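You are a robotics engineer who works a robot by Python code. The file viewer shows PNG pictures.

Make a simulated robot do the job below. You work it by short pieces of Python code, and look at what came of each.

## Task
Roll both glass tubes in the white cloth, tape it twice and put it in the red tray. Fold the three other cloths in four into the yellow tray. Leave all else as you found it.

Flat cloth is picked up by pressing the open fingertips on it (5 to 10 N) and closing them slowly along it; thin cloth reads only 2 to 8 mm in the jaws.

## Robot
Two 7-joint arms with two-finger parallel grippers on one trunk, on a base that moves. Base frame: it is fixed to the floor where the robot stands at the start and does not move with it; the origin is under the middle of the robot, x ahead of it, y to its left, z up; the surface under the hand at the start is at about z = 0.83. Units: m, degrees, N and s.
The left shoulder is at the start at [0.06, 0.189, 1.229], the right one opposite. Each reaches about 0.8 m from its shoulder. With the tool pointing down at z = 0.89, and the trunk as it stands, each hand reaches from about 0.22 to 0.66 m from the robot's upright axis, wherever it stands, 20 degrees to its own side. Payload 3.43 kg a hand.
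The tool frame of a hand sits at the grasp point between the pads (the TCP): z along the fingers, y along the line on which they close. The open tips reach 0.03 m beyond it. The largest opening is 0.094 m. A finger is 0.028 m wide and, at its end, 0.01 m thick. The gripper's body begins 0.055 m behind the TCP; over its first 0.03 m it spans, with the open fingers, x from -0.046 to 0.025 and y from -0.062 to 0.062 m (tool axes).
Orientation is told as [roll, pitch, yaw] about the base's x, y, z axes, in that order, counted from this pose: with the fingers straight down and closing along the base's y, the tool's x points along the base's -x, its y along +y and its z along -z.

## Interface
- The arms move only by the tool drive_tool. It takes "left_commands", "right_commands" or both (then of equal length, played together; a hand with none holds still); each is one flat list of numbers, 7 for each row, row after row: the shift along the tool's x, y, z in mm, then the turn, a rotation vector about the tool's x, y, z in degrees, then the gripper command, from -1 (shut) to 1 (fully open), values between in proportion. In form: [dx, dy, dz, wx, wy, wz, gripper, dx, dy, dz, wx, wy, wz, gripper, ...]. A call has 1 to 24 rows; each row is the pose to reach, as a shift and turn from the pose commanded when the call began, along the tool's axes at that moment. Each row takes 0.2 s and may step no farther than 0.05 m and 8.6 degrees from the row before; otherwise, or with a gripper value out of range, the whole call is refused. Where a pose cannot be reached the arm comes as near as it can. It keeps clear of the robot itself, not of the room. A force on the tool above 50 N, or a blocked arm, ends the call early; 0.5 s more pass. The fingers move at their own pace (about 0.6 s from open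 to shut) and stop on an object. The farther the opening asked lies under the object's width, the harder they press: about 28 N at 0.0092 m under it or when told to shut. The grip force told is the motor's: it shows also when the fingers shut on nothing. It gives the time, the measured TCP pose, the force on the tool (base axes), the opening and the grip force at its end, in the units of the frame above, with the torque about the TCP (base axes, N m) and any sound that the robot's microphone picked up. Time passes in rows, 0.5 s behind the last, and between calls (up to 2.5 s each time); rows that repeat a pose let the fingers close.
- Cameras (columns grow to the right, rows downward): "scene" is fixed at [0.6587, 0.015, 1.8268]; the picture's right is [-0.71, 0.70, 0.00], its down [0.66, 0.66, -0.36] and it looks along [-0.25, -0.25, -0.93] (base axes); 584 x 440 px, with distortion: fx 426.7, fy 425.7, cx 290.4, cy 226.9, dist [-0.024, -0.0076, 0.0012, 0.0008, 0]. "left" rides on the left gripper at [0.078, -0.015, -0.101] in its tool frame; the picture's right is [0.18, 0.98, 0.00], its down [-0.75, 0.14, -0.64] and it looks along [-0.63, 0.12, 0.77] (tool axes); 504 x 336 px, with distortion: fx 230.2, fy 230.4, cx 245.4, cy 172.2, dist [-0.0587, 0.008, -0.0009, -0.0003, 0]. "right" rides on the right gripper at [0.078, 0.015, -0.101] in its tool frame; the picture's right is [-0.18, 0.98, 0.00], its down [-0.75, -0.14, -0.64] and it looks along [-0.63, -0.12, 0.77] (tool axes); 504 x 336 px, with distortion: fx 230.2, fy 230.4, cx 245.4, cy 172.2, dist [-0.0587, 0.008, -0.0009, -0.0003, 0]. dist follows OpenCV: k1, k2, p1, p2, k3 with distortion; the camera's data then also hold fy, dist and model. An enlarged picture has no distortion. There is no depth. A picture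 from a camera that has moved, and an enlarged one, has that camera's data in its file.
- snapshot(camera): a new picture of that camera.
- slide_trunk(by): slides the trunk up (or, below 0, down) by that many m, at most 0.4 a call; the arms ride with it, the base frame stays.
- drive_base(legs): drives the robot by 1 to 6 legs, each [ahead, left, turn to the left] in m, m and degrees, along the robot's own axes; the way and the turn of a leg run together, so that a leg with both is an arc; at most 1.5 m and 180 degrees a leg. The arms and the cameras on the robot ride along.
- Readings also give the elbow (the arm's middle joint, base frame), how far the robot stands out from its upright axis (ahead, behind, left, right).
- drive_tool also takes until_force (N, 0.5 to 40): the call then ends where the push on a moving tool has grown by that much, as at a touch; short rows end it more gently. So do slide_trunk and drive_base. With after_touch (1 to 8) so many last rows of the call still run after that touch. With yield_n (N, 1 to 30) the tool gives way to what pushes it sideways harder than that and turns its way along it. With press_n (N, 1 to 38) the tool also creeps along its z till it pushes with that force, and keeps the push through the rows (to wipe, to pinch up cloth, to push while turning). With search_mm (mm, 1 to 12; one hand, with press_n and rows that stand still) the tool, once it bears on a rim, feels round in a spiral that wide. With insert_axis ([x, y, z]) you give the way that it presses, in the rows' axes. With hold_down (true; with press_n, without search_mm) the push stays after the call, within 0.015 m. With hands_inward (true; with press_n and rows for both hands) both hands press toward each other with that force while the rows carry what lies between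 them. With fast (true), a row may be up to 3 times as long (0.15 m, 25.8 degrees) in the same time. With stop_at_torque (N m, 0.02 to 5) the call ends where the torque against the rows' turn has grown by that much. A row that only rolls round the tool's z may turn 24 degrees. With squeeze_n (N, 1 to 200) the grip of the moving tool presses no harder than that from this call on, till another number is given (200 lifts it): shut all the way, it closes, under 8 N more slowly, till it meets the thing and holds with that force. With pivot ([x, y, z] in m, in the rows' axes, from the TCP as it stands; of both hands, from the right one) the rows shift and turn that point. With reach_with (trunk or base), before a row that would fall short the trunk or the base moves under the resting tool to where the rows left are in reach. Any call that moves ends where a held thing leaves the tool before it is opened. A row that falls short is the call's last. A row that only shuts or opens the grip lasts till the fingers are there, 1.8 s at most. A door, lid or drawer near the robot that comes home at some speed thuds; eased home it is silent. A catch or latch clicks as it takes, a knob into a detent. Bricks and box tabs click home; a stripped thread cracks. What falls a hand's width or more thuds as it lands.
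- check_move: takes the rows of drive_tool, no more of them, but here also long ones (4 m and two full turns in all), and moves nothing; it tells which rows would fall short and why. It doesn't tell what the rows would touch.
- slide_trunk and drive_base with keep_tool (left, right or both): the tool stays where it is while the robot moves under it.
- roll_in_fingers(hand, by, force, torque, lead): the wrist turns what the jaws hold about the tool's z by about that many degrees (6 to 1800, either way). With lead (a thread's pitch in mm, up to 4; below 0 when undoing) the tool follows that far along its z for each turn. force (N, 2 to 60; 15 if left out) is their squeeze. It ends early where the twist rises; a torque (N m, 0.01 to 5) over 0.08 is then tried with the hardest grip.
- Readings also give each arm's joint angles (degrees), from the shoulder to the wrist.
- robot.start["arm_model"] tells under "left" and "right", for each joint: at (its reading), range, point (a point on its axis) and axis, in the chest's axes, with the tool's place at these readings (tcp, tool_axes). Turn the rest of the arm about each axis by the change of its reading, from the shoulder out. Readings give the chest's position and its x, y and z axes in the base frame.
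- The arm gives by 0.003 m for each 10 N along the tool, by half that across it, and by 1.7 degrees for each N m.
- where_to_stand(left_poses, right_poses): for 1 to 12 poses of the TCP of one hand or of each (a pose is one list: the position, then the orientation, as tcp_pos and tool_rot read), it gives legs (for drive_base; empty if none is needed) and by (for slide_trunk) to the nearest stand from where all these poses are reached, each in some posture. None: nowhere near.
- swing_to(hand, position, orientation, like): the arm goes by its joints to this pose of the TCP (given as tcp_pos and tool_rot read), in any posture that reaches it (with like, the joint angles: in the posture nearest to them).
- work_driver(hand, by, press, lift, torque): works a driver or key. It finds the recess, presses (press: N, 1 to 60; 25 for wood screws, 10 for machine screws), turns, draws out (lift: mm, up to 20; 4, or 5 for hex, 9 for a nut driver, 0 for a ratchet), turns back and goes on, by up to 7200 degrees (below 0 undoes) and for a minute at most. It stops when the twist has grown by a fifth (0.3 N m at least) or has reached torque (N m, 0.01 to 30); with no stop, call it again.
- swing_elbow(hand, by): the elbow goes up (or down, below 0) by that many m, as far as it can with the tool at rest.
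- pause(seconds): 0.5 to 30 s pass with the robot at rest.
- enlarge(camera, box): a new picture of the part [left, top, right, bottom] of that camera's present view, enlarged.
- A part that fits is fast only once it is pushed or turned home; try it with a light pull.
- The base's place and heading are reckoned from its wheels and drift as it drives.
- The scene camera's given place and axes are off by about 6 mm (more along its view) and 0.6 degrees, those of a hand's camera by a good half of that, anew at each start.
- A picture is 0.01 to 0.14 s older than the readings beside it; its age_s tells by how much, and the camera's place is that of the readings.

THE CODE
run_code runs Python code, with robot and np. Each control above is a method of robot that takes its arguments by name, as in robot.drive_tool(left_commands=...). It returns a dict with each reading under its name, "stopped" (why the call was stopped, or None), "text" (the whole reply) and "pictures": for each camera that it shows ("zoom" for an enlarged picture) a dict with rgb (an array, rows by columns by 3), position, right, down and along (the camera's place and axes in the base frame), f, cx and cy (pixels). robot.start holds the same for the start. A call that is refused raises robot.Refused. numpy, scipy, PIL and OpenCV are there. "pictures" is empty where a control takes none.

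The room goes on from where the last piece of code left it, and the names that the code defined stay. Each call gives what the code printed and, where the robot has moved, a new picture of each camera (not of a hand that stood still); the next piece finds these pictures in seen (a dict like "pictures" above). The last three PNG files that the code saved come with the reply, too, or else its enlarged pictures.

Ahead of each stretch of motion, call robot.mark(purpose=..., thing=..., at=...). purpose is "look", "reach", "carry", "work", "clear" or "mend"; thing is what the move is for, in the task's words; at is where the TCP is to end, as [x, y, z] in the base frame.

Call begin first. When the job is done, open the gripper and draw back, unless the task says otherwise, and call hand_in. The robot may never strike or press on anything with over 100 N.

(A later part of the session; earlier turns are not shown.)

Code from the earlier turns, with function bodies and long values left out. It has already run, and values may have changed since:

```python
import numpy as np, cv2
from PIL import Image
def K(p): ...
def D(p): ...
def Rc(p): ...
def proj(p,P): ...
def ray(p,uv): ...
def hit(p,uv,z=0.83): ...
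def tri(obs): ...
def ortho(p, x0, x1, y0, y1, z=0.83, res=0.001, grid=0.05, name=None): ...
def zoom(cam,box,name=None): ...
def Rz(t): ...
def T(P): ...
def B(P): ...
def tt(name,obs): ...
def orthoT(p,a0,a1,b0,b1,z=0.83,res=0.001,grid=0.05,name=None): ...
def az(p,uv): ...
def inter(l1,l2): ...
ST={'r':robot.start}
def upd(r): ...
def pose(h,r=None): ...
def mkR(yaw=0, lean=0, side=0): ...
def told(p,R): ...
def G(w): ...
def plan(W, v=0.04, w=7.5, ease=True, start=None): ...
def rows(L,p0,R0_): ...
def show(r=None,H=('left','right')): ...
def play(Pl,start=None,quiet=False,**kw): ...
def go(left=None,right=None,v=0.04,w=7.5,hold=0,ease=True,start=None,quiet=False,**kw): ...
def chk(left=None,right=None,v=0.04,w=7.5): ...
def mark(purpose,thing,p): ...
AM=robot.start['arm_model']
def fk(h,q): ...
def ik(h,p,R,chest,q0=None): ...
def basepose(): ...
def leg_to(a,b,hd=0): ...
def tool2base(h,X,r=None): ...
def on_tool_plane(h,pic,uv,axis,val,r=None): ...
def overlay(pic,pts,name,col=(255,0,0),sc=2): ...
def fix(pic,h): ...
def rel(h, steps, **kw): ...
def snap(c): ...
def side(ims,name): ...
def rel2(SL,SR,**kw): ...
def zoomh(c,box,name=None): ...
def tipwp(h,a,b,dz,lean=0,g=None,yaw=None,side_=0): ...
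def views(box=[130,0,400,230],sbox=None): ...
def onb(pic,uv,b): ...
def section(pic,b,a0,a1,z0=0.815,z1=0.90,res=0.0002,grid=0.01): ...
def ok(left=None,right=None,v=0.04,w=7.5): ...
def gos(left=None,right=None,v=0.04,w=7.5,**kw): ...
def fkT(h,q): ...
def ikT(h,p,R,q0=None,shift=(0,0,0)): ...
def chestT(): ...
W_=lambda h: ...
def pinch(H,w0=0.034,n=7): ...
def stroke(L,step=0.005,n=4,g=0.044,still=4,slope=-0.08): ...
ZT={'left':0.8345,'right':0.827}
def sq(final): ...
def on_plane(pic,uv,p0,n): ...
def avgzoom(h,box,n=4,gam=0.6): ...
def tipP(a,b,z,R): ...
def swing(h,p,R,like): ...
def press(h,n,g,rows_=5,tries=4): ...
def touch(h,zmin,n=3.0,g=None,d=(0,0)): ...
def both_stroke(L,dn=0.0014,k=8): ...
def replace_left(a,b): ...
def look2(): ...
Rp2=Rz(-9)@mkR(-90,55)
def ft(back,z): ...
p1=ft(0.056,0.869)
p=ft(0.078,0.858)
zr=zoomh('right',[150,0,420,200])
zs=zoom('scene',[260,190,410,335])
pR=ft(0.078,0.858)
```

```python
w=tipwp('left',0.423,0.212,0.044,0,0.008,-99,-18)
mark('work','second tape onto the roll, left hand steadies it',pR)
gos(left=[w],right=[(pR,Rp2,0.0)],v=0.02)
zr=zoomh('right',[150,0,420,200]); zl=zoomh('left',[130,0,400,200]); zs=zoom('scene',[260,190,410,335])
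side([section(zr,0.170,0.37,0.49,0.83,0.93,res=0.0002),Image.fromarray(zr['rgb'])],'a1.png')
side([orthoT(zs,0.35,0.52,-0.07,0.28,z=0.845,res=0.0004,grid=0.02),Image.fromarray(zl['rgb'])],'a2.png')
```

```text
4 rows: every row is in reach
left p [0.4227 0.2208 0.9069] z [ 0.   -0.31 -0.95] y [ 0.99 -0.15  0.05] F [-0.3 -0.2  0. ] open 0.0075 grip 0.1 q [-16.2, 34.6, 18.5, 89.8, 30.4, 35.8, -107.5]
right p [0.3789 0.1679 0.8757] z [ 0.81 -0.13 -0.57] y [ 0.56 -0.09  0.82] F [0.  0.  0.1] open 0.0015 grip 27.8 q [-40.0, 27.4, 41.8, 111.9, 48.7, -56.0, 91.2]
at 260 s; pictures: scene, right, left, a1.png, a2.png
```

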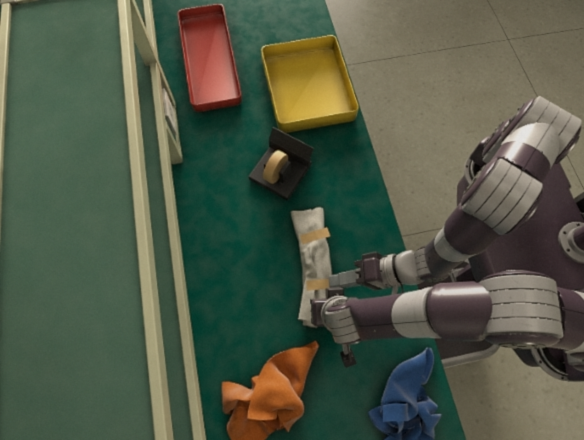

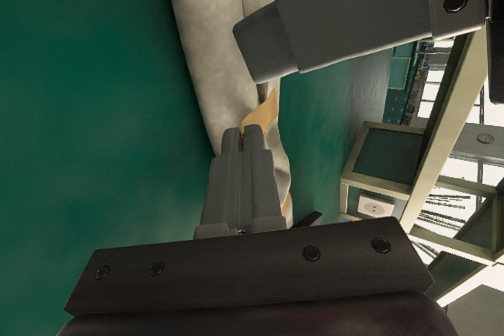

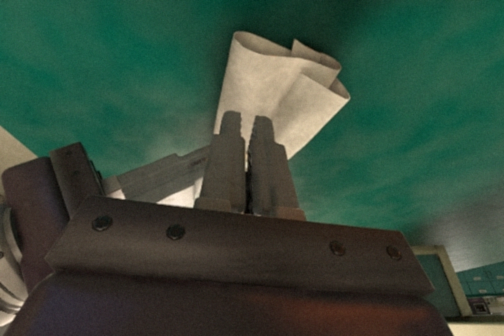

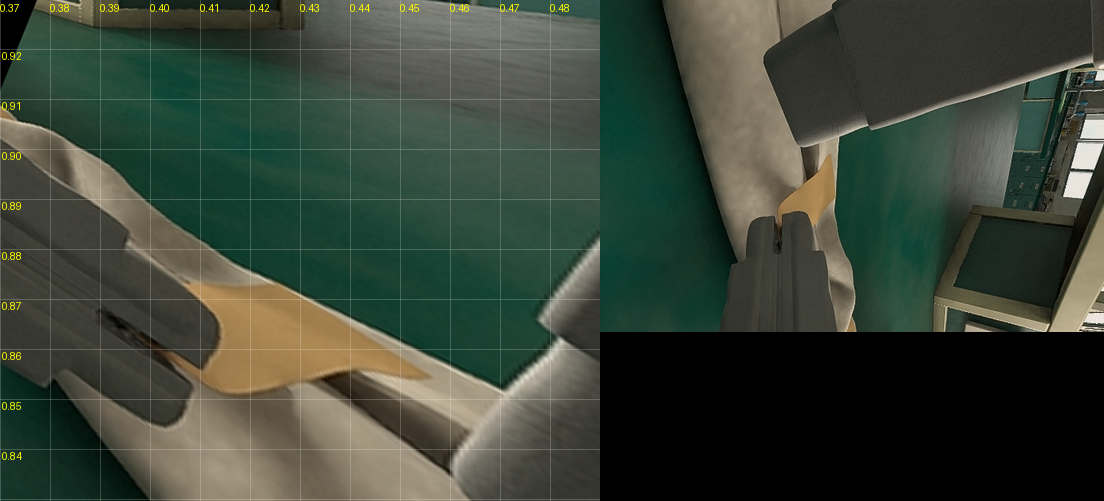

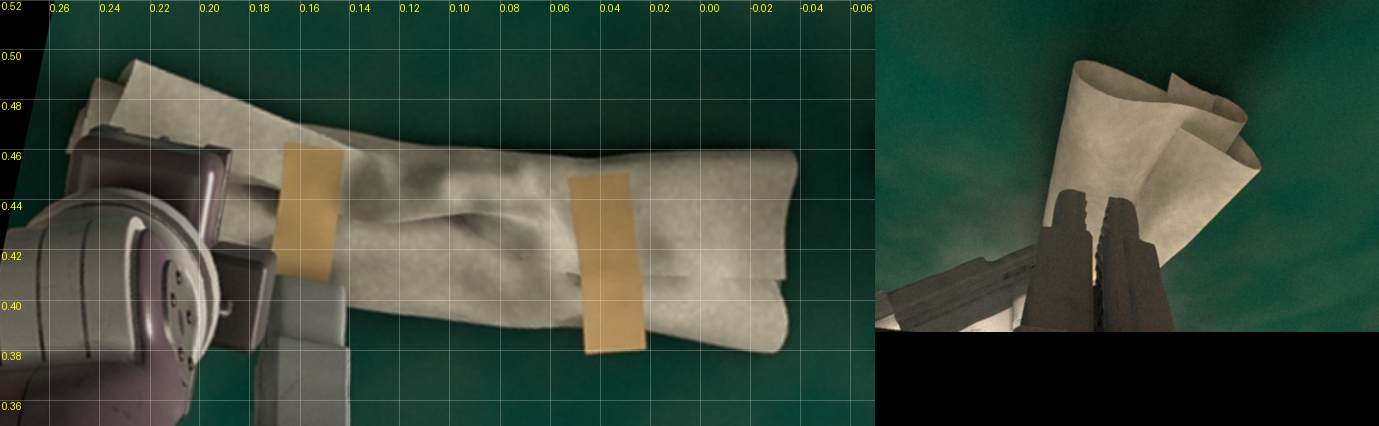

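```python
w=tipwp('left',0.423,0.212,0.024,0,0.008,-99,-18)
mark('work','hold the roll down',w[0])
r=touch('left',w[0][2],n=3.5)
p,R=pose('left'); print('dz',p[2]+R[2,2]*0.03-ZT['left'])
zl=zoomh('left',[130,0,400,200],'a2.png')
```

```text
left p [0.4233 0.2216 0.8924] z [-0.   -0.31 -0.95] y [ 0.99 -0.15  0.05] F [-0.7 -0.1  0.7] open 0.0075 grip 0.1 q [-16.1, 36.1, 19.6, 89.1, 31.7, 34.3, -109.3]
STOPPED stopped in row 7 (left hand): the force on the tool changed by as much as was asked; the commanded pose now lies on the row's line, as far along as the tool got
dz 0.02937269834773204
at 262 s; pictures: scene, left, a2.png
```

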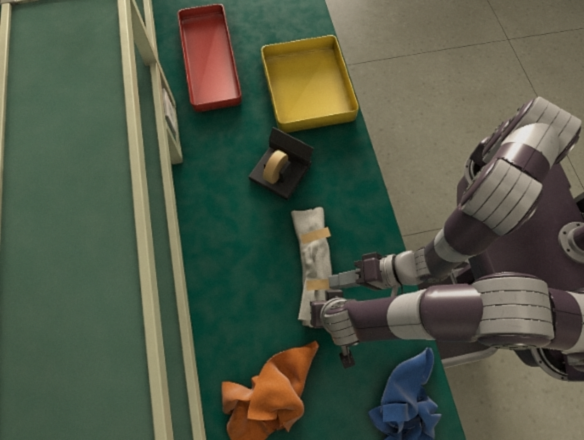

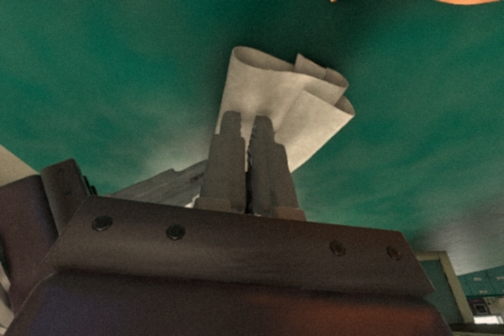

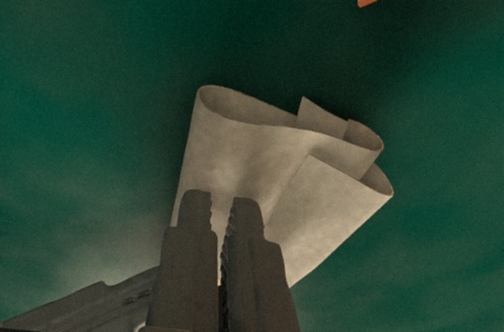

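```python
r=rel('left',[([0,0,-0.0015],0.008),([0,0,-0.003],0.008)])
p,R=pose('left'); print('dz',p[2]+R[2,2]*0.03-ZT['left'])
```

```text
left p [0.4231 0.2216 0.8919] z [ 0.   -0.31 -0.95] y [ 0.99 -0.15  0.05] F [-0.7  0.2  6.5] open 0.0075 grip 0.0 q [-16.1, 36.1, 19.7, 89.0, 31.9, 34.1, -109.5]
dz 0.028877916593546438
at 263 s; pictures: scene
```

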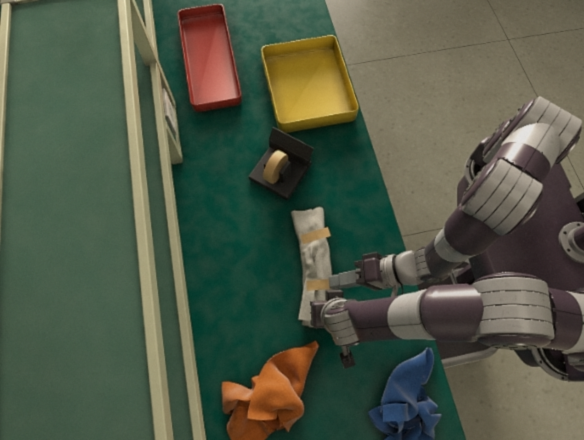

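```python
p=pose('right')[0]; dv=np.array([-0.988,0.156,0])
mark('clear','second tape',p+dv*0.03)
o=np.array([0.004,-0.0006,0.006])
r=rel('right',[(o*0.5,0.010),(o,0.018),(o,0.018),(o+dv*0.007+[0,0,-0.001],0.018),(o+dv*0.014+[0,0,-0.002],0.018),(o+dv*0.021+[0,0,-0.004],0.018),(o+dv*0.029+[0,0,-0.006],0.018)])
show(r)
zr=zoomh('right',[150,0,420,200]); zs=zoom('scene',[260,190,410,335])
side([section(zr,0.170,0.35,0.47,0.83,0.93,res=0.0002),Image.fromarray(zr['rgb'])],'a1.png')
orthoT(zs,0.35,0.52,-0.07,0.28,z=0.845,res=0.0004,grid=0.02,name='a2.png')
```

```text
right p [0.3538 0.1715 0.8755] z [ 0.81 -0.13 -0.57] y [ 0.56 -0.09  0.82] F [-0.   0.2  0.3] open 0.0178 grip 0.1 q [-44.3, 26.1, 43.5, 114.2, 51.5, -57.5, 93.8]
left p [0.4234 0.2213 0.8917] z [ 0.   -0.31 -0.95] y [ 0.99 -0.15  0.05] F [-0.4  0.6  6. ] open 0.0075 grip 0.1 q [-16.1, 36.2, 19.7, 88.9, 31.9, 34.1, -109.5]
right p [0.3538 0.1715 0.8755] z [ 0.81 -0.13 -0.57] y [ 0.56 -0.09  0.82] F [-0.   0.2  0.3] open 0.0178 grip 0.1 q [-44.3, 26.1, 43.5, 114.2, 51.5, -57.5, 93.8]
at 265 s; pictures: scene, right, a1.png, a2.png
```

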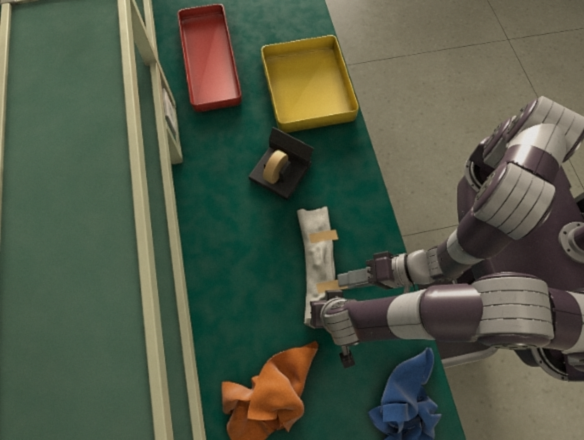

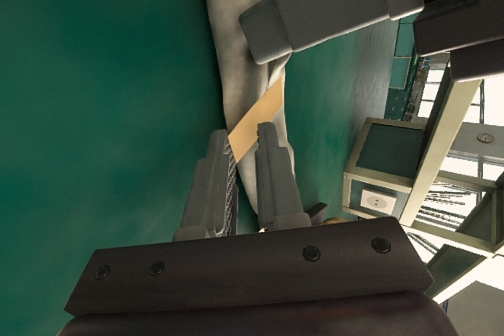

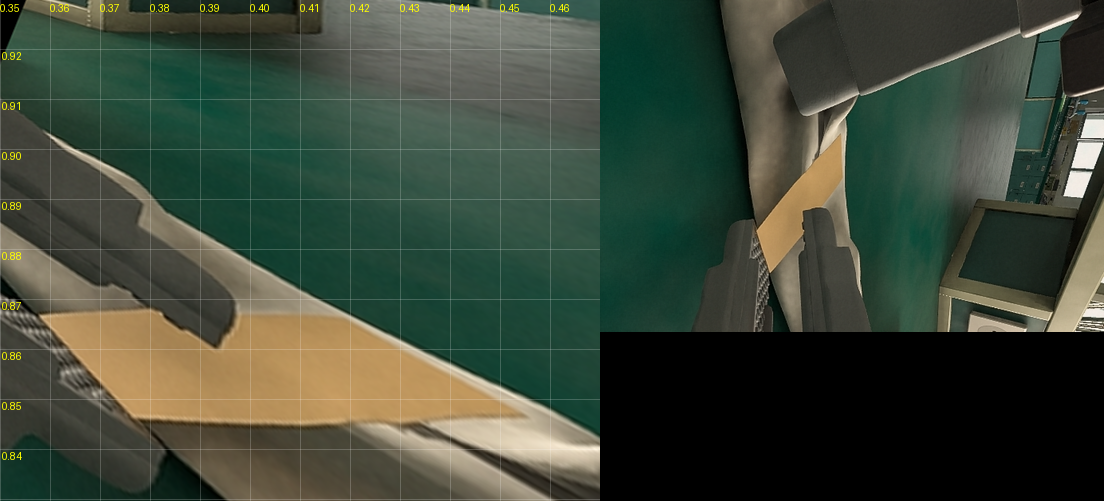

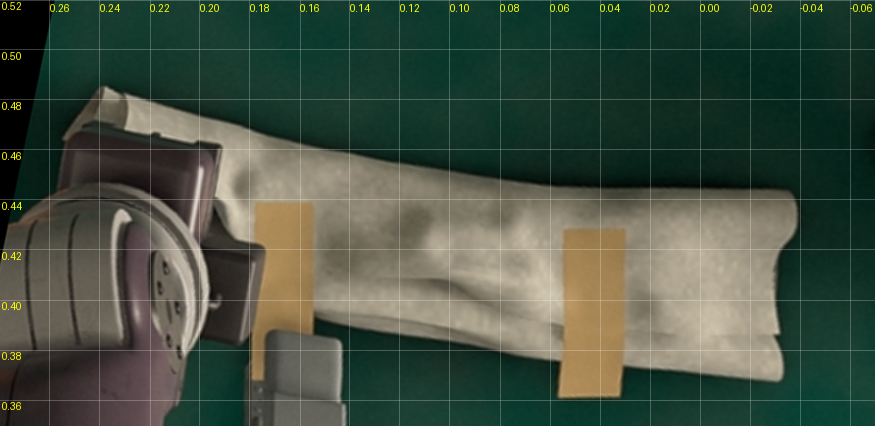

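```python
zr=zoomh('right',[200,70,310,200]); zl=zoomh('left',[100,0,400,230])
side([Image.fromarray(zr['rgb']).resize((zr['rgb'].shape[1]*2,zr['rgb'].shape[0]*2)),Image.fromarray(zl['rgb']).resize((zl['rgb'].shape[1]*2,zl['rgb'].shape[0]*2))],'a1.png')
zs=zoom('scene',[290,250,370,320],'a2.png')
```

```text
at 265 s; pictures: a2.png
```

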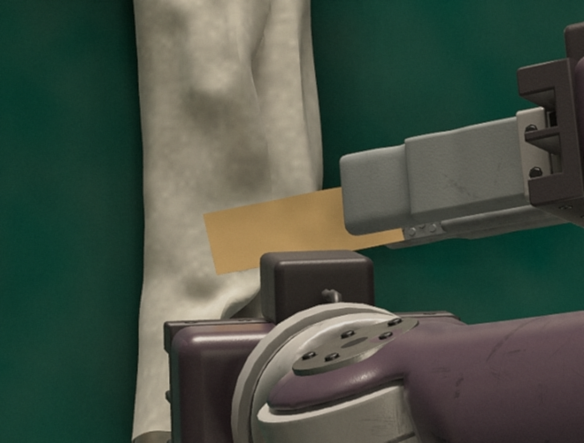

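```python
side([Image.fromarray(zr['rgb']).resize((756,504)),Image.fromarray(zl['rgb']).resize((756,504))],'a1.png')
print(zr['rgb'].shape)
```

```text
(332, 504, 3)
at 265 s; pictures: a1.png
```

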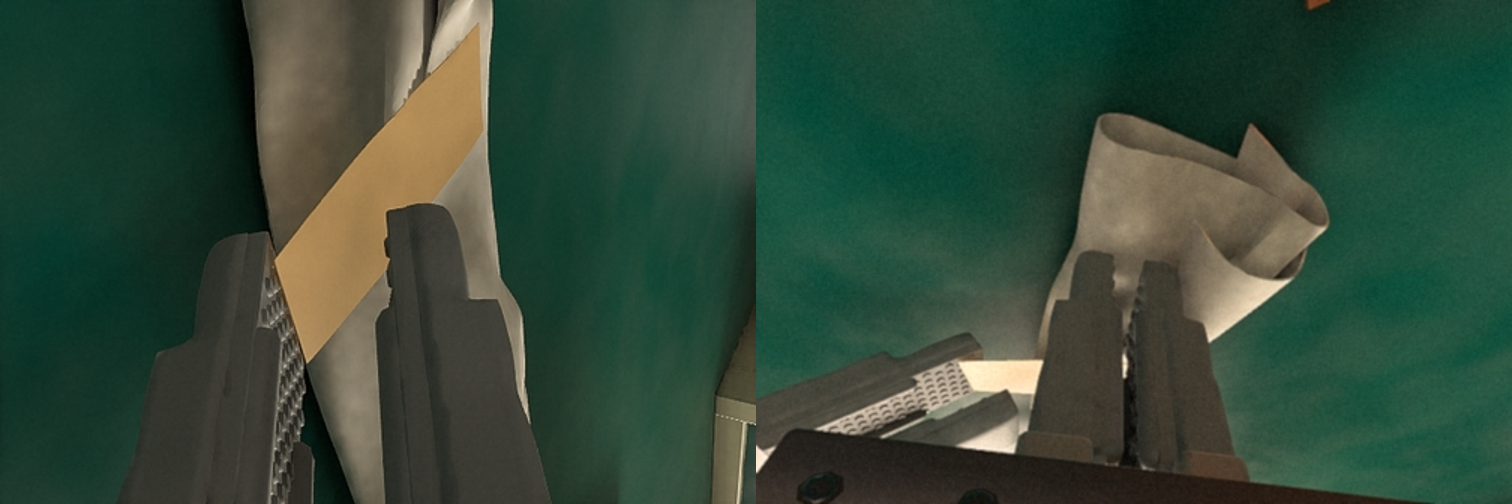

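```python
r=rel('right',[(dv*0.004+[0,0,-0.003],0.018),(dv*0.008+[0,0,-0.006],0.018),(dv*0.012+[0,0,-0.007],0.018)])
show(r,['left'])
zr=zoomh('right',[200,70,310,200]); zl=zoomh('left',[100,0,400,230]); zs=zoom('scene',[260,190,410,335])
side([Image.fromarray(zr['rgb']).resize((756,504)),Image.fromarray(zl['rgb']).resize((756,504))],'a1.png')
orthoT(zs,0.33,0.52,-0.07,0.28,z=0.845,res=0.0004,grid=0.02,name='a2.png')
```

```text
right p [0.3418 0.1745 0.8684] z [ 0.81 -0.13 -0.57] y [ 0.56 -0.09  0.82] F [-0.4 -0.   0.3] open 0.0178 grip 0.0 q [-46.8, 26.9, 44.7, 114.1, 53.0, -58.5, 95.7]
left p [0.4234 0.2214 0.8917] z [ 0.   -0.31 -0.95] y [ 0.99 -0.15  0.05] F [-0.1  0.9  5.5] open 0.0075 grip 0.2 q [-16.1, 36.2, 19.7, 88.9, 31.9, 34.0, -109.5]
at 266 s; pictures: scene, right, a1.png, a2.png
```

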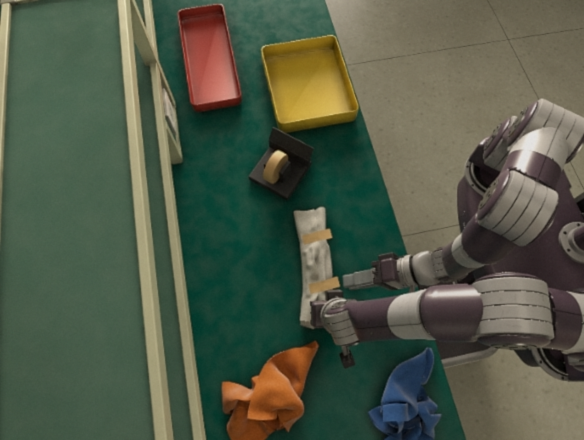

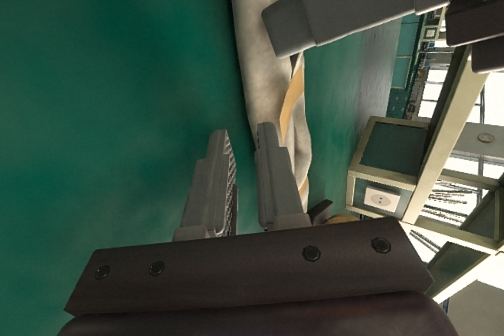

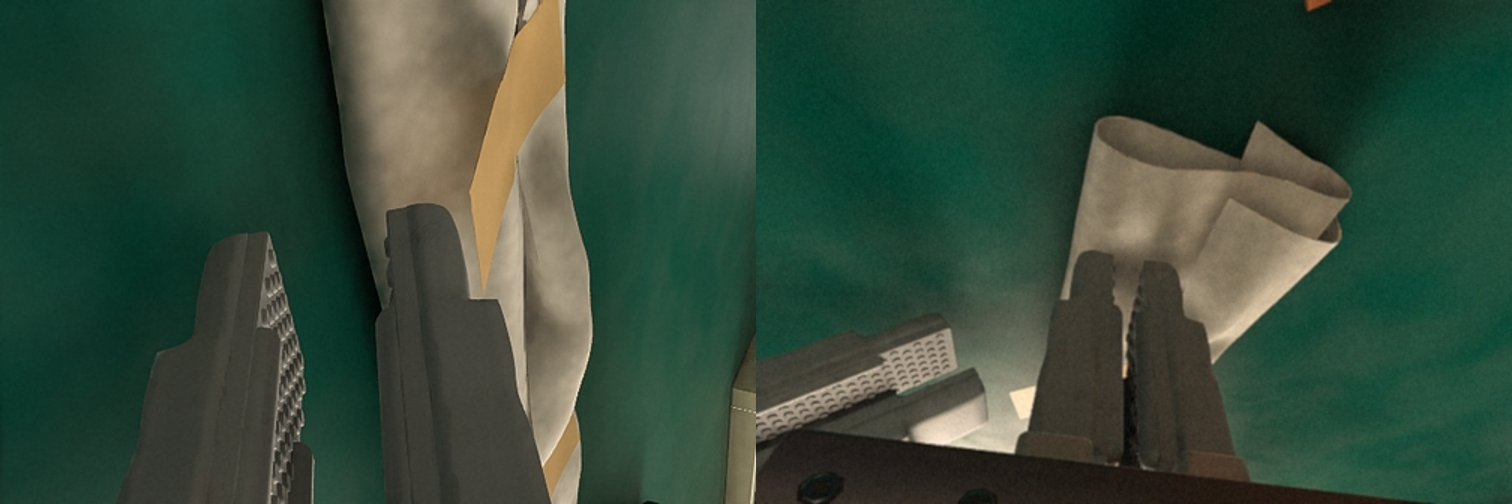

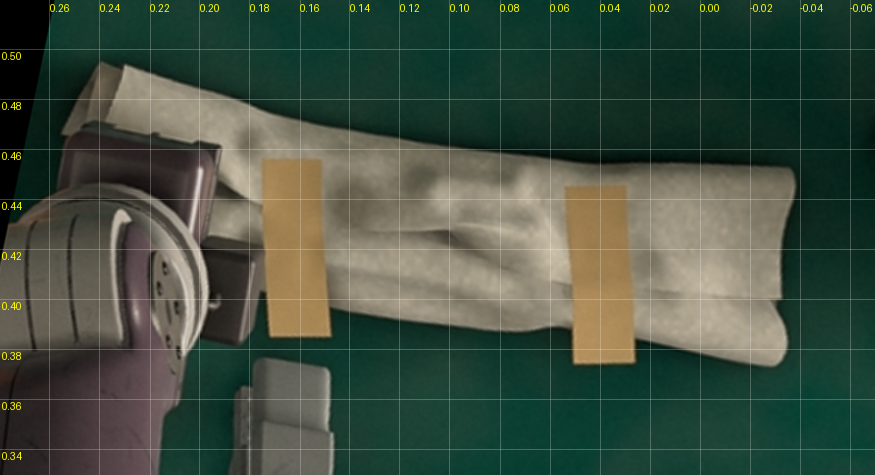

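```python
for j in robot.start['arm_model']['right']['joints'] if isinstance(robot.start['arm_model']['right'],dict) and 'joints' in robot.start['arm_model']['right'] else []: print(j['range'])
print(basepose())
```

```text
(array([-0.0488,  0.2138]), np.float64(0.06226381912601653))
at 266 s; pictures: none, as the robot has not moved
```

```python
def shoulder(h):
    c,A=chestT(); return c+A@np.array(AM[h]['point'][0])
def inplane(h,phi,r,z,lean,yaw):
    s=shoulder(h); return np.array([s[0]+r*np.cos(np.radians(phi)),s[1]+r*np.sin(np.radians(phi)),z]),Rz(phi)@mkR(yaw-phi,lean)
def simq(h,W,v=0.04,w=7.5):
    Pl=plan({h:W},v,w)[h]; q=np.array(ST['r'][h+'_joint angles'])
    for p,R,g in Pl:
        q,e=ikT(h,p,R,q); print(p.round(3),q,e)
p,R=pose('right')
W=[(p+[-0.005,0,0.04],R,0.018),(*inplane('right',3,0.37,0.96,55,-90),0.03),(*inplane('right',-4,0.39,0.975,42,-92),0.04),(*inplane('right',-4,0.405,0.975,20,-94),0.06),(*inplane('right',-4,0.41,0.96,0,-97),0.075)]
simq('right',W)
```

```text
[0.339 0.174 0.889] [-47.  23.  43. 117.  54. -57.  94.] 0.0
[0.34  0.165 0.923] [-44.  16.  41. 124.  51. -55.  91.] 0.0
[0.35  0.132 0.937] [-34.  11.  42. 128.  38. -55.  92.] 0.0
[0.361 0.097 0.947] [-22.   7.  42. 131.  23. -55.  92.] 0.0
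[0.373 0.063 0.955] [ -9.   6.  41. 131.   8. -53.  92.] 0.0
[0.384 0.031 0.965] [  0.   4.  37. 131.  -2. -44.  92.] 0.0
[0.395 0.004 0.974] [  4.   4.  31. 128.  -3. -29.  91.] 0.0
[ 0.402 -0.001  0.975] [  4.   6.  27. 125.   0. -16.  88.] 0.0
[ 0.407 -0.001  0.975] [  4.   9.  23. 121.   1.  -4.  88.] 0.0
[ 0.412 -0.001  0.975] [  4.  12.  20. 116.  -0.   8.  90.] 0.0
[ 0.414 -0.002  0.975] [  4.  16.  17. 111.  -0.  19.  90.] 0.0
[ 0.417 -0.002  0.97 ] [  4.  20.  15. 106.  -0.  29.  92.] 0.0
[ 0.418 -0.002  0.963] [  4.  25.  13. 100.  -0.  38.  93.] 0.0
[ 0.418 -0.002  0.96 ] [ 4. 28. 12. 98.  0. 43. 93.] 0.0
at 266 s; pictures: none, as the robot has not moved
```

```python
pl,Rl=pose('left')
WL=[(pl+[0,0,0.008],Rl,0.008),(pl+[0,0,0.022],Rl,0.008),tipwp('left',0.419,0.19,0.052,0,0.008,-99,-10),tipwp('left',0.415,0.167,0.046,0,0.008,-98,-3),tipwp('left',0.414,0.163,0.038,0,0.008,-98,0)]
mark('work','press the second tape home',WL[-1][0])
gos(left=WL,right=W)
zl=zoomh('left',[100,0,400,230]); zr=snap('right')
side([Image.fromarray(zl['rgb']).resize((756,504)),Image.fromarray(zr['rgb']).resize((756,504))],'a1.png')
```

```text
14 rows: every row is in reach
left p [0.4129 0.1625 0.9001] z [-0. -0. -1.] y [ 0.99 -0.14 -0.  ] F [-0.5  0.   0.2] open 0.0075 grip 0.1 q [-30.8, 42.5, 12.6, 81.6, 0.3, 43.4, -67.4]
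right p [ 0.4179 -0.0021  0.9596] z [ 0.  0. -1.] y [ 0.99 -0.13  0.  ] F [-0.2 -0.   0.4] open 0.0759 grip 0.1 q [3.9, 26.3, 13.5, 97.7, 0.1, 42.4, 93.3]
at 270 s; pictures: scene, right, left, a1.png
```

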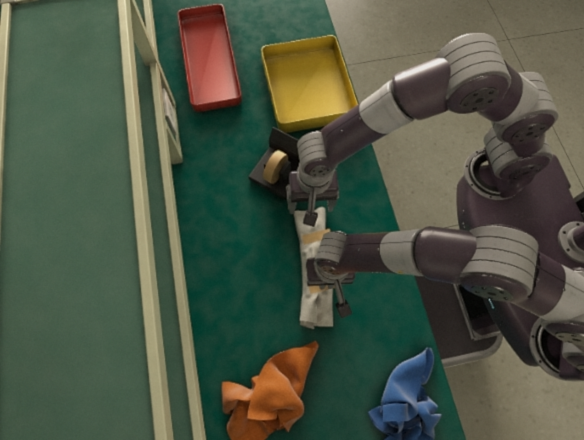

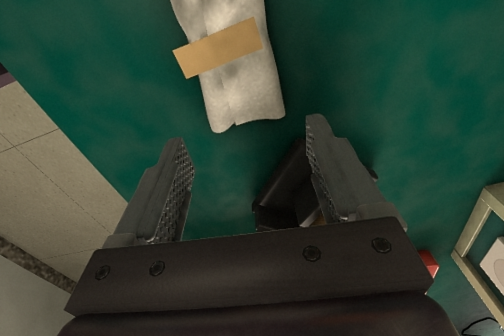

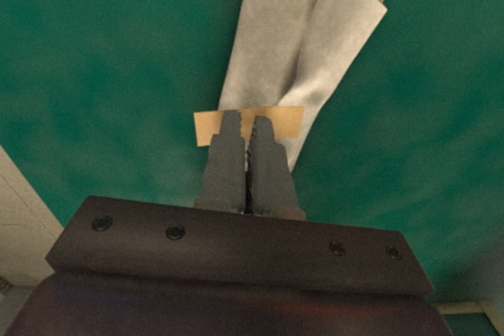

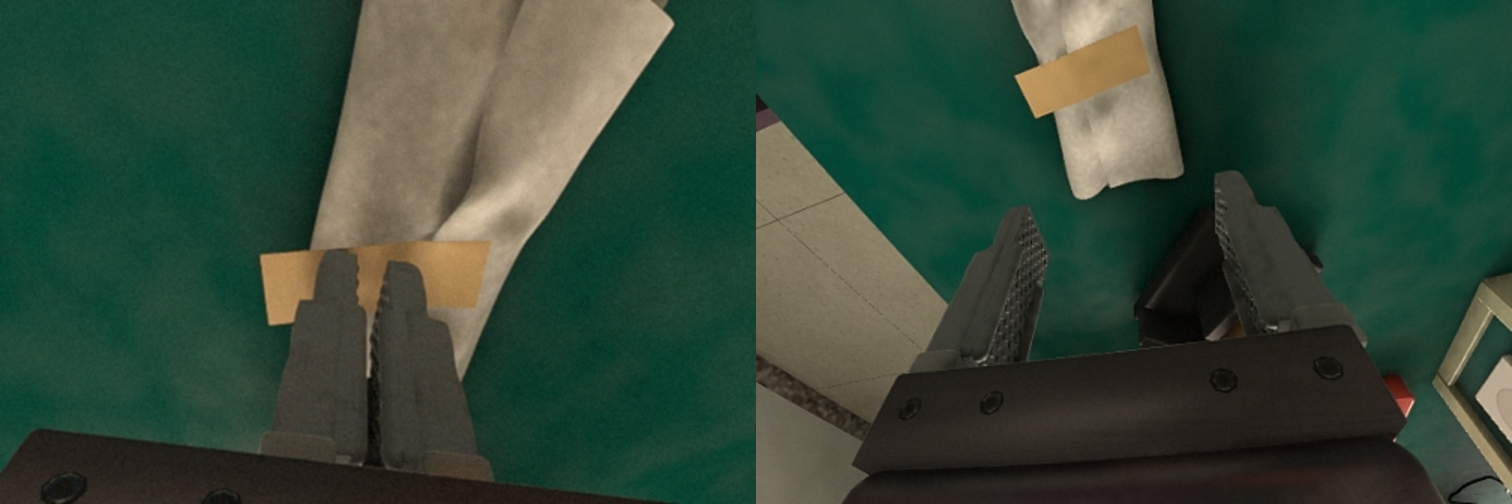

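```python
r=touch('left',ZT['left']+0.03+0.020,n=3.5)
p,R=pose('left'); print('dz',p[2]-0.03-ZT['left'])
if p[2]-0.03-ZT['left']>0.022:
    r=rel('left',[([0,0,-0.002],0.008),([0,0,-0.004],0.008)])
zl=zoomh('left',[130,0,400,200],'a1.png')
```

```text
left p [0.4139 0.1628 0.8905] z [-0. -0. -1.] y [ 0.99 -0.14 -0.  ] F [-0.4  0.   1.1] open 0.0075 grip 0.0 q [-30.7, 43.5, 13.0, 81.1, 0.3, 42.3, -67.5]
STOPPED stopped in row 6 (left hand): the force on the tool changed by as much as was asked; the commanded pose now lies on the row's line, as far along as the tool got
dz 0.025999999999999912
left p [0.4135 0.1626 0.8901] z [-0. -0. -1.] y [ 0.99 -0.14  0.  ] F [-0.7 -0.4  8.1] open 0.0075 grip 0.3 q [-30.7, 43.6, 13.1, 81.1, 0.2, 42.0, -67.4]
at 273 s; pictures: scene, left, a1.png
```

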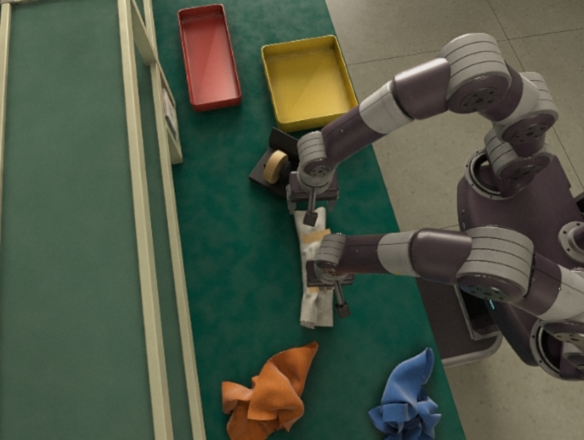

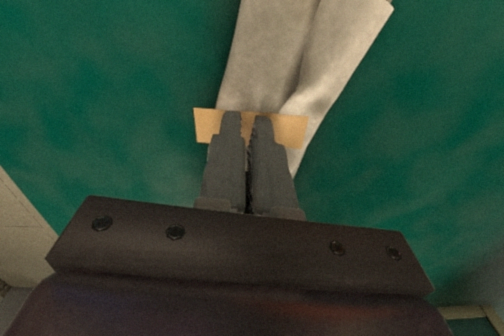

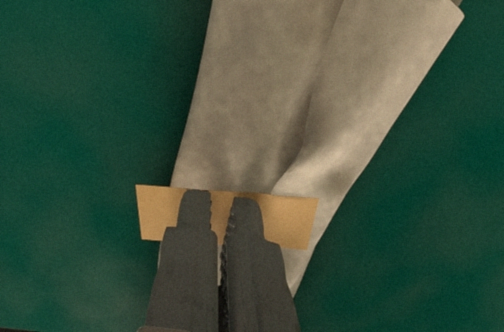

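```python
w=tipwp('left',0.441,0.159,0.031,0,0.008,-98,0)
mark('work','press the second tape home',w[0])
pl,Rl=pose('left')
gos(left=[(pl+[0.002,0,0.008],Rl,0.008),tipwp('left',0.43,0.16,0.038,0,0.008,-98,0),w],v=0.02)
r=touch('left',ZT['left']+0.03+0.016,n=3.5)
p,R=pose('left'); print('dz',p[2]-0.03-ZT['left'])
if p[2]-0.03-ZT['left']>0.0175:
    r=rel('left',[([0,0,-0.0015],0.008),([0,0,-0.003],0.008)])
zl=zoomh('left',[130,0,400,200],'a1.png')
```

```text
2 rows: every row is in reach
left p [0.4413 0.1589 0.8912] z [-0.    0.01 -1.  ] y [ 0.99 -0.14 -0.01] F [-0.6 -0.3  0.3] open 0.0075 grip 0.1 q [-29.7, 48.7, 10.3, 74.0, -0.3, 47.4, -68.1]
left p [0.4411 0.1581 0.8907] z [-0.    0.01 -1.  ] y [ 0.99 -0.14 -0.  ] F [-0.3 -0.2  1.1] open 0.0075 grip 0.0 q [-29.8, 48.8, 10.3, 73.9, -0.4, 47.2, -68.0]
STOPPED stopped in row 3 (left hand): the force on the tool changed by as much as was asked; the commanded pose now lies on the row's line, as far along as the tool got
dz 0.0262
left p [0.4403 0.1593 0.8876] z [-0.    0.01 -1.  ] y [ 0.99 -0.14 -0.  ] F [-0.4 -0.4  0.8] open 0.0075 grip 0.0 q [-29.7, 48.9, 10.6, 74.0, -0.4, 46.7, -68.0]
at 275 s; pictures: scene, left, a1.png
```

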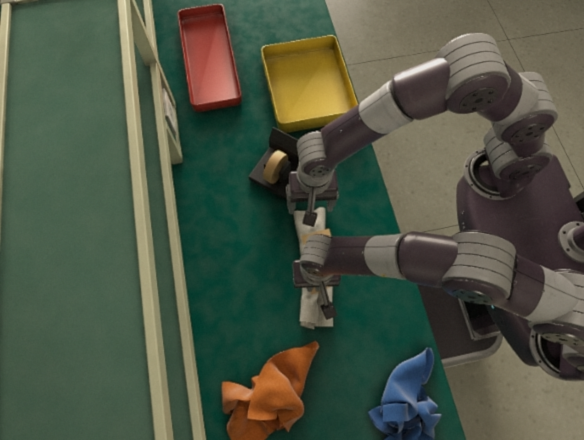

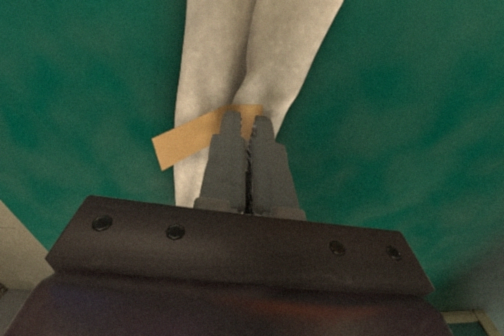

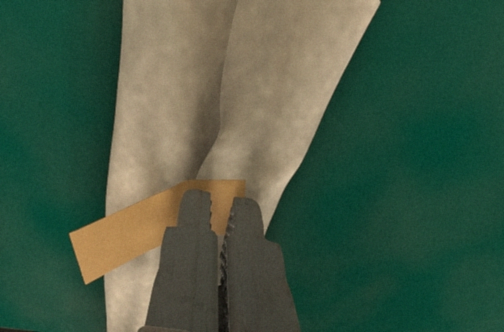

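```python
r=touch('left',ZT['left']+0.03+0.017,n=4.0)
p,R=pose('left'); print('dz',p[2]-0.03-ZT['left'])
if r['stopped']:
    r=rel('left',[([0,0,-0.001],0.008),([0,0,-0.002],0.008)])
    p,R=pose('left'); print('dz',p[2]-0.03-ZT['left'])
zl=zoomh('left',[130,0,400,200],'a1.png')
```

```text
left p [0.4408 0.1593 0.886 ] z [-0.    0.01 -1.  ] y [ 0.99 -0.14 -0.  ] F [-0.4 -0.4  1.3] open 0.0075 grip 0.1 q [-29.7, 49.1, 10.7, 73.9, -0.4, 46.6, -68.1]
STOPPED stopped in row 3 (left hand): the force on the tool changed by as much as was asked; the commanded pose now lies on the row's line, as far along as the tool got
dz 0.021499999999999964
left p [0.4409 0.1592 0.8855] z [-0.    0.01 -1.  ] y [ 0.99 -0.14 -0.  ] F [-0.9 -0.4  4.7] open 0.0075 grip 0.1 q [-29.7, 49.2, 10.7, 73.8, -0.4, 46.5, -68.1]
dz 0.020999999999999908
at 277 s; pictures: scene, a1.png
```

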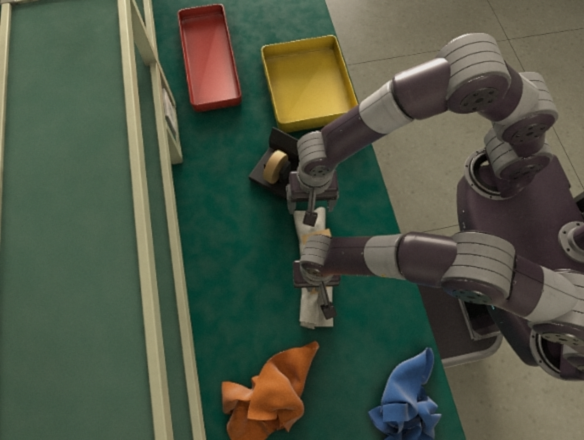

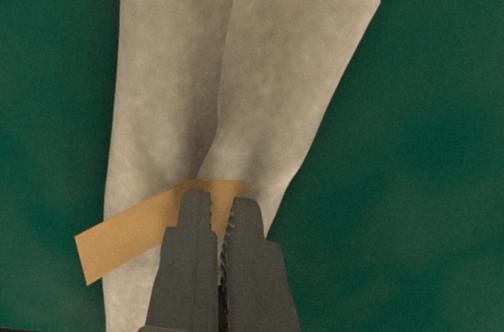

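```python
pl,Rl=pose('left')
w=tipwp('left',0.439,0.160,0.048,0,0.085,-98,0)
mark('work','fold the tape end down round the roll',w[0])
gos(left=[(pl+[0,0,0.016],Rl,0.008),tipwp('left',0.44,0.160,0.046,0,0.04,-98,0),w],v=0.02)
zl=zoomh('left',[100,0,400,230]); zr=snap('right')
side([Image.fromarray(zl['rgb']).resize((756,504)),Image.fromarray(zr['rgb']).resize((756,504))],'a1.png')
orthoT(zl,0.36,0.52,0.10,0.26,z=0.85,res=0.0003,grid=0.01,name='a2.png')
```

```text
4 rows: every row is in reach
left p [0.4388 0.1599 0.9104] z [-0.  0. -1.] y [ 0.99 -0.14 -0.01] F [-0.4 -0.3  0.2] open 0.0847 grip 0.1 q [-29.6, 46.2, 10.0, 75.1, 0.0, 48.9, -68.5]
at 278 s; pictures: scene, left, a1.png, a2.png
```

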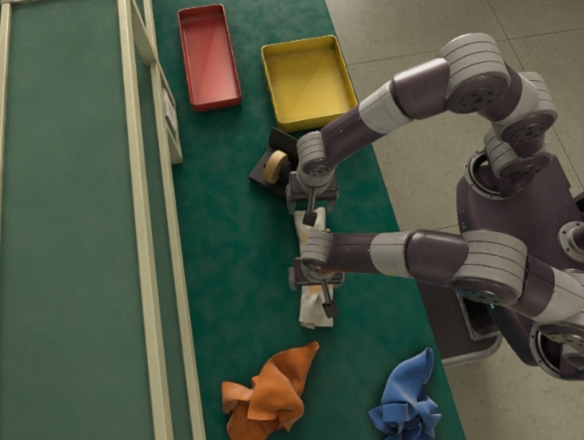

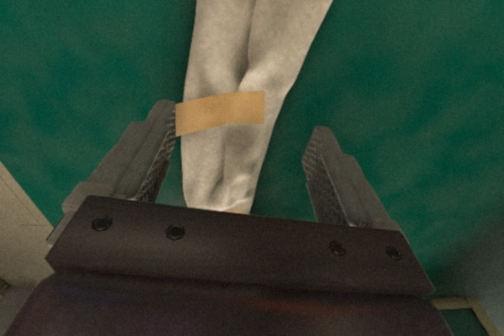

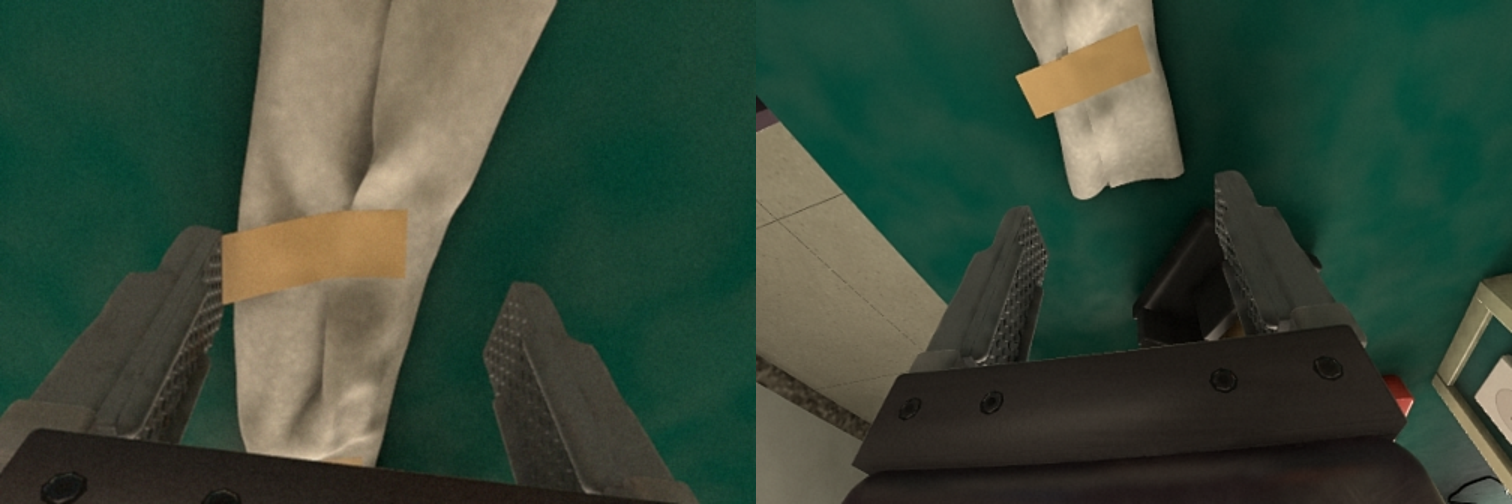

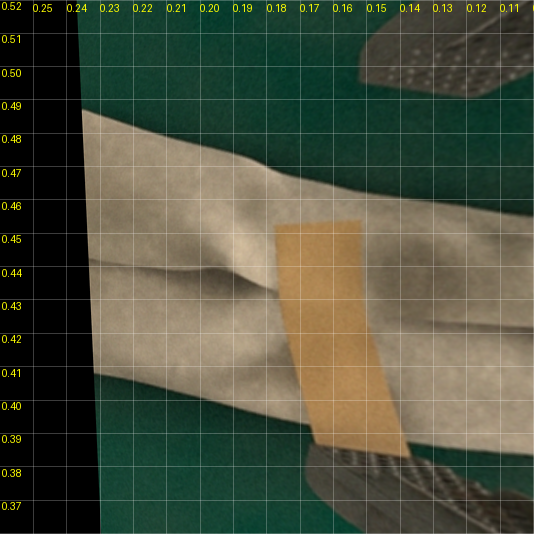

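```python
def np_wp(h,an,b,dz,g,yaw): # near pad at an
    return tipwp(h,an+g/2*0.99,b-g/2*0.14,dz,0,g,yaw,0)
WL=[np_wp('left',0.400,0.165,0.039,0.085,-98),np_wp('left',0.398,0.165,0.031,0.085,-98),np_wp('left',0.3915,0.166,0.024,0.085,-98),np_wp('left',0.389,0.166,0.015,0.085,-98),np_wp('left',0.389,0.166,0.006,0.085,-98)]
mark('work','fold the tape end down round the roll',WL[-1][0])
gos(left=WL,v=0.01)
zl=zoomh('left',[100,0,400,230]); zr=snap('right')
side([Image.fromarray(zl['rgb']).resize((756,504)),Image.fromarray(zr['rgb']).resize((756,504))],'a1.png')
```

```text
6 rows: every row is in reach
left p [0.4312 0.1599 0.8704] z [ 0.  0. -1.] y [ 0.99 -0.14  0.  ] F [-0.6 -0.2  0. ] open 0.0847 grip 0.0 q [-30.1, 48.4, 12.8, 76.0, -0.3, 42.5, -67.7]
at 280 s; pictures: scene, left, a1.png
```

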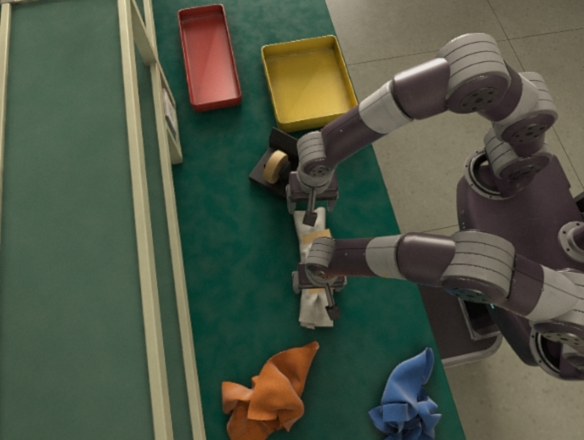

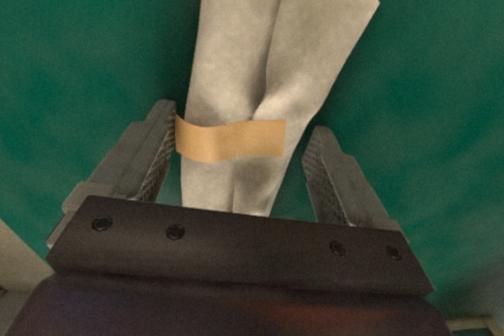

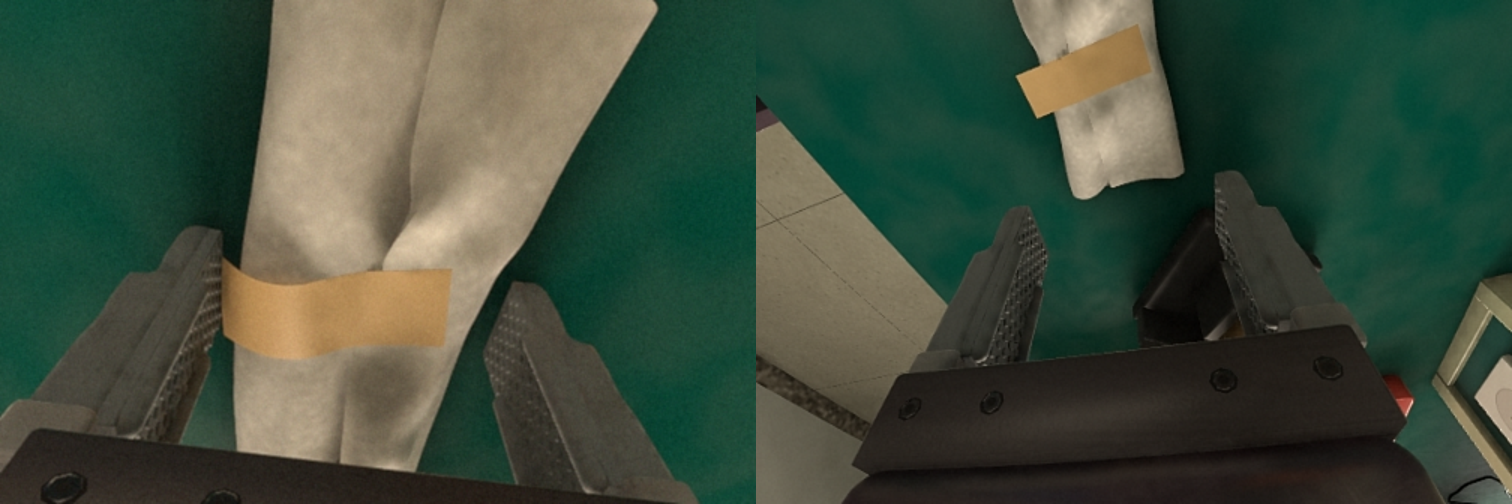

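```python
d=np.array([-0.0095,0.0013,0])
r=rel('left',[(d*0.25,0.076),(d*0.5,0.067),(d*0.75,0.058),(d,0.05),(d,0.044),(d,0.04),(d,0.04)],squeeze_n=7)
zl=zoomh('left',[100,0,400,230]); zr=snap('right')
side([Image.fromarray(zl['rgb']).resize((756,504)),Image.fromarray(zr['rgb']).resize((756,504))],'a1.png')
```

```text
left p [0.4221 0.1613 0.8708] z [ 0.  0. -1.] y [ 0.99 -0.14  0.  ] F [-0.7 -0.4  0.3] open 0.0444 grip 8.1 q [-30.5, 46.8, 13.7, 78.1, -0.2, 41.4, -67.3]
at 283 s; pictures: scene, left, a1.png
```

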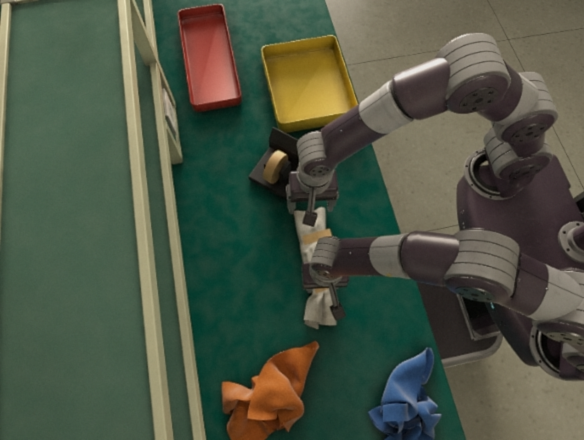

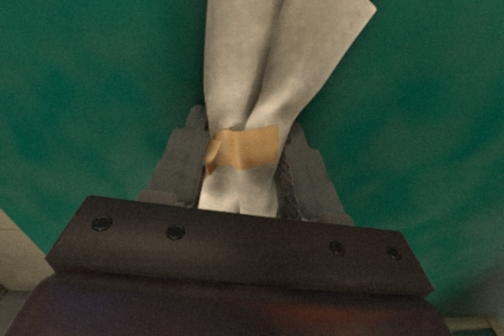

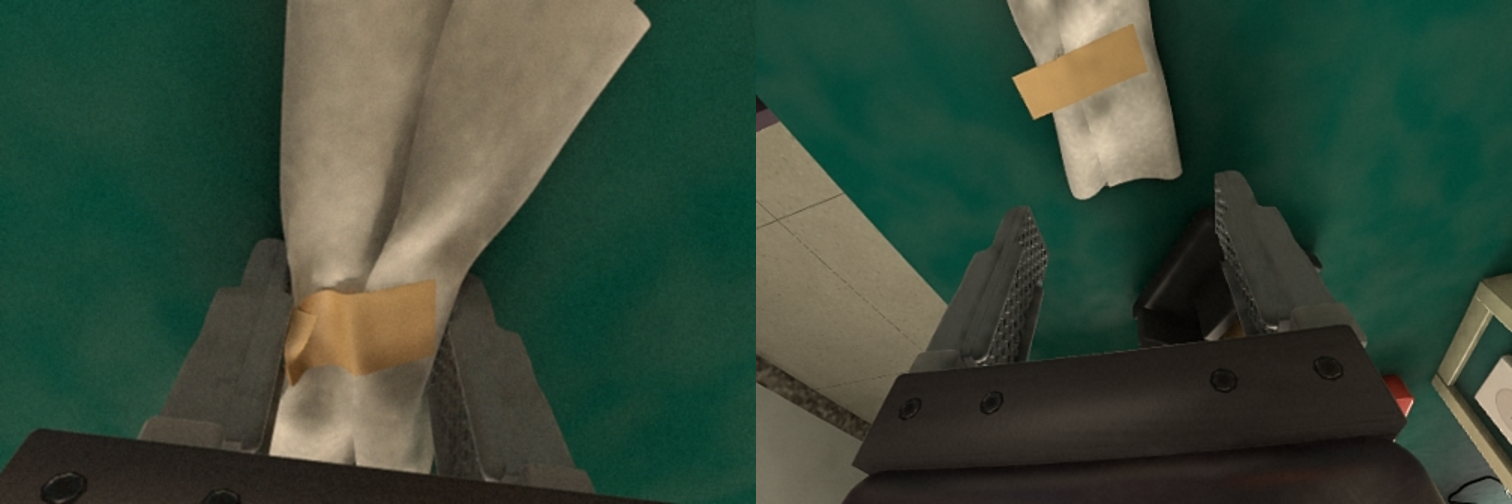

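```python
zl=zoomh('left',[180,110,280,190]); 
zs=zoom('scene',[290,255,370,325])
side([Image.fromarray(zl['rgb']).resize((1008,664)),Image.fromarray(zs['rgb'])],'a1.png')
```

```text
at 283 s; pictures: a1.png
```

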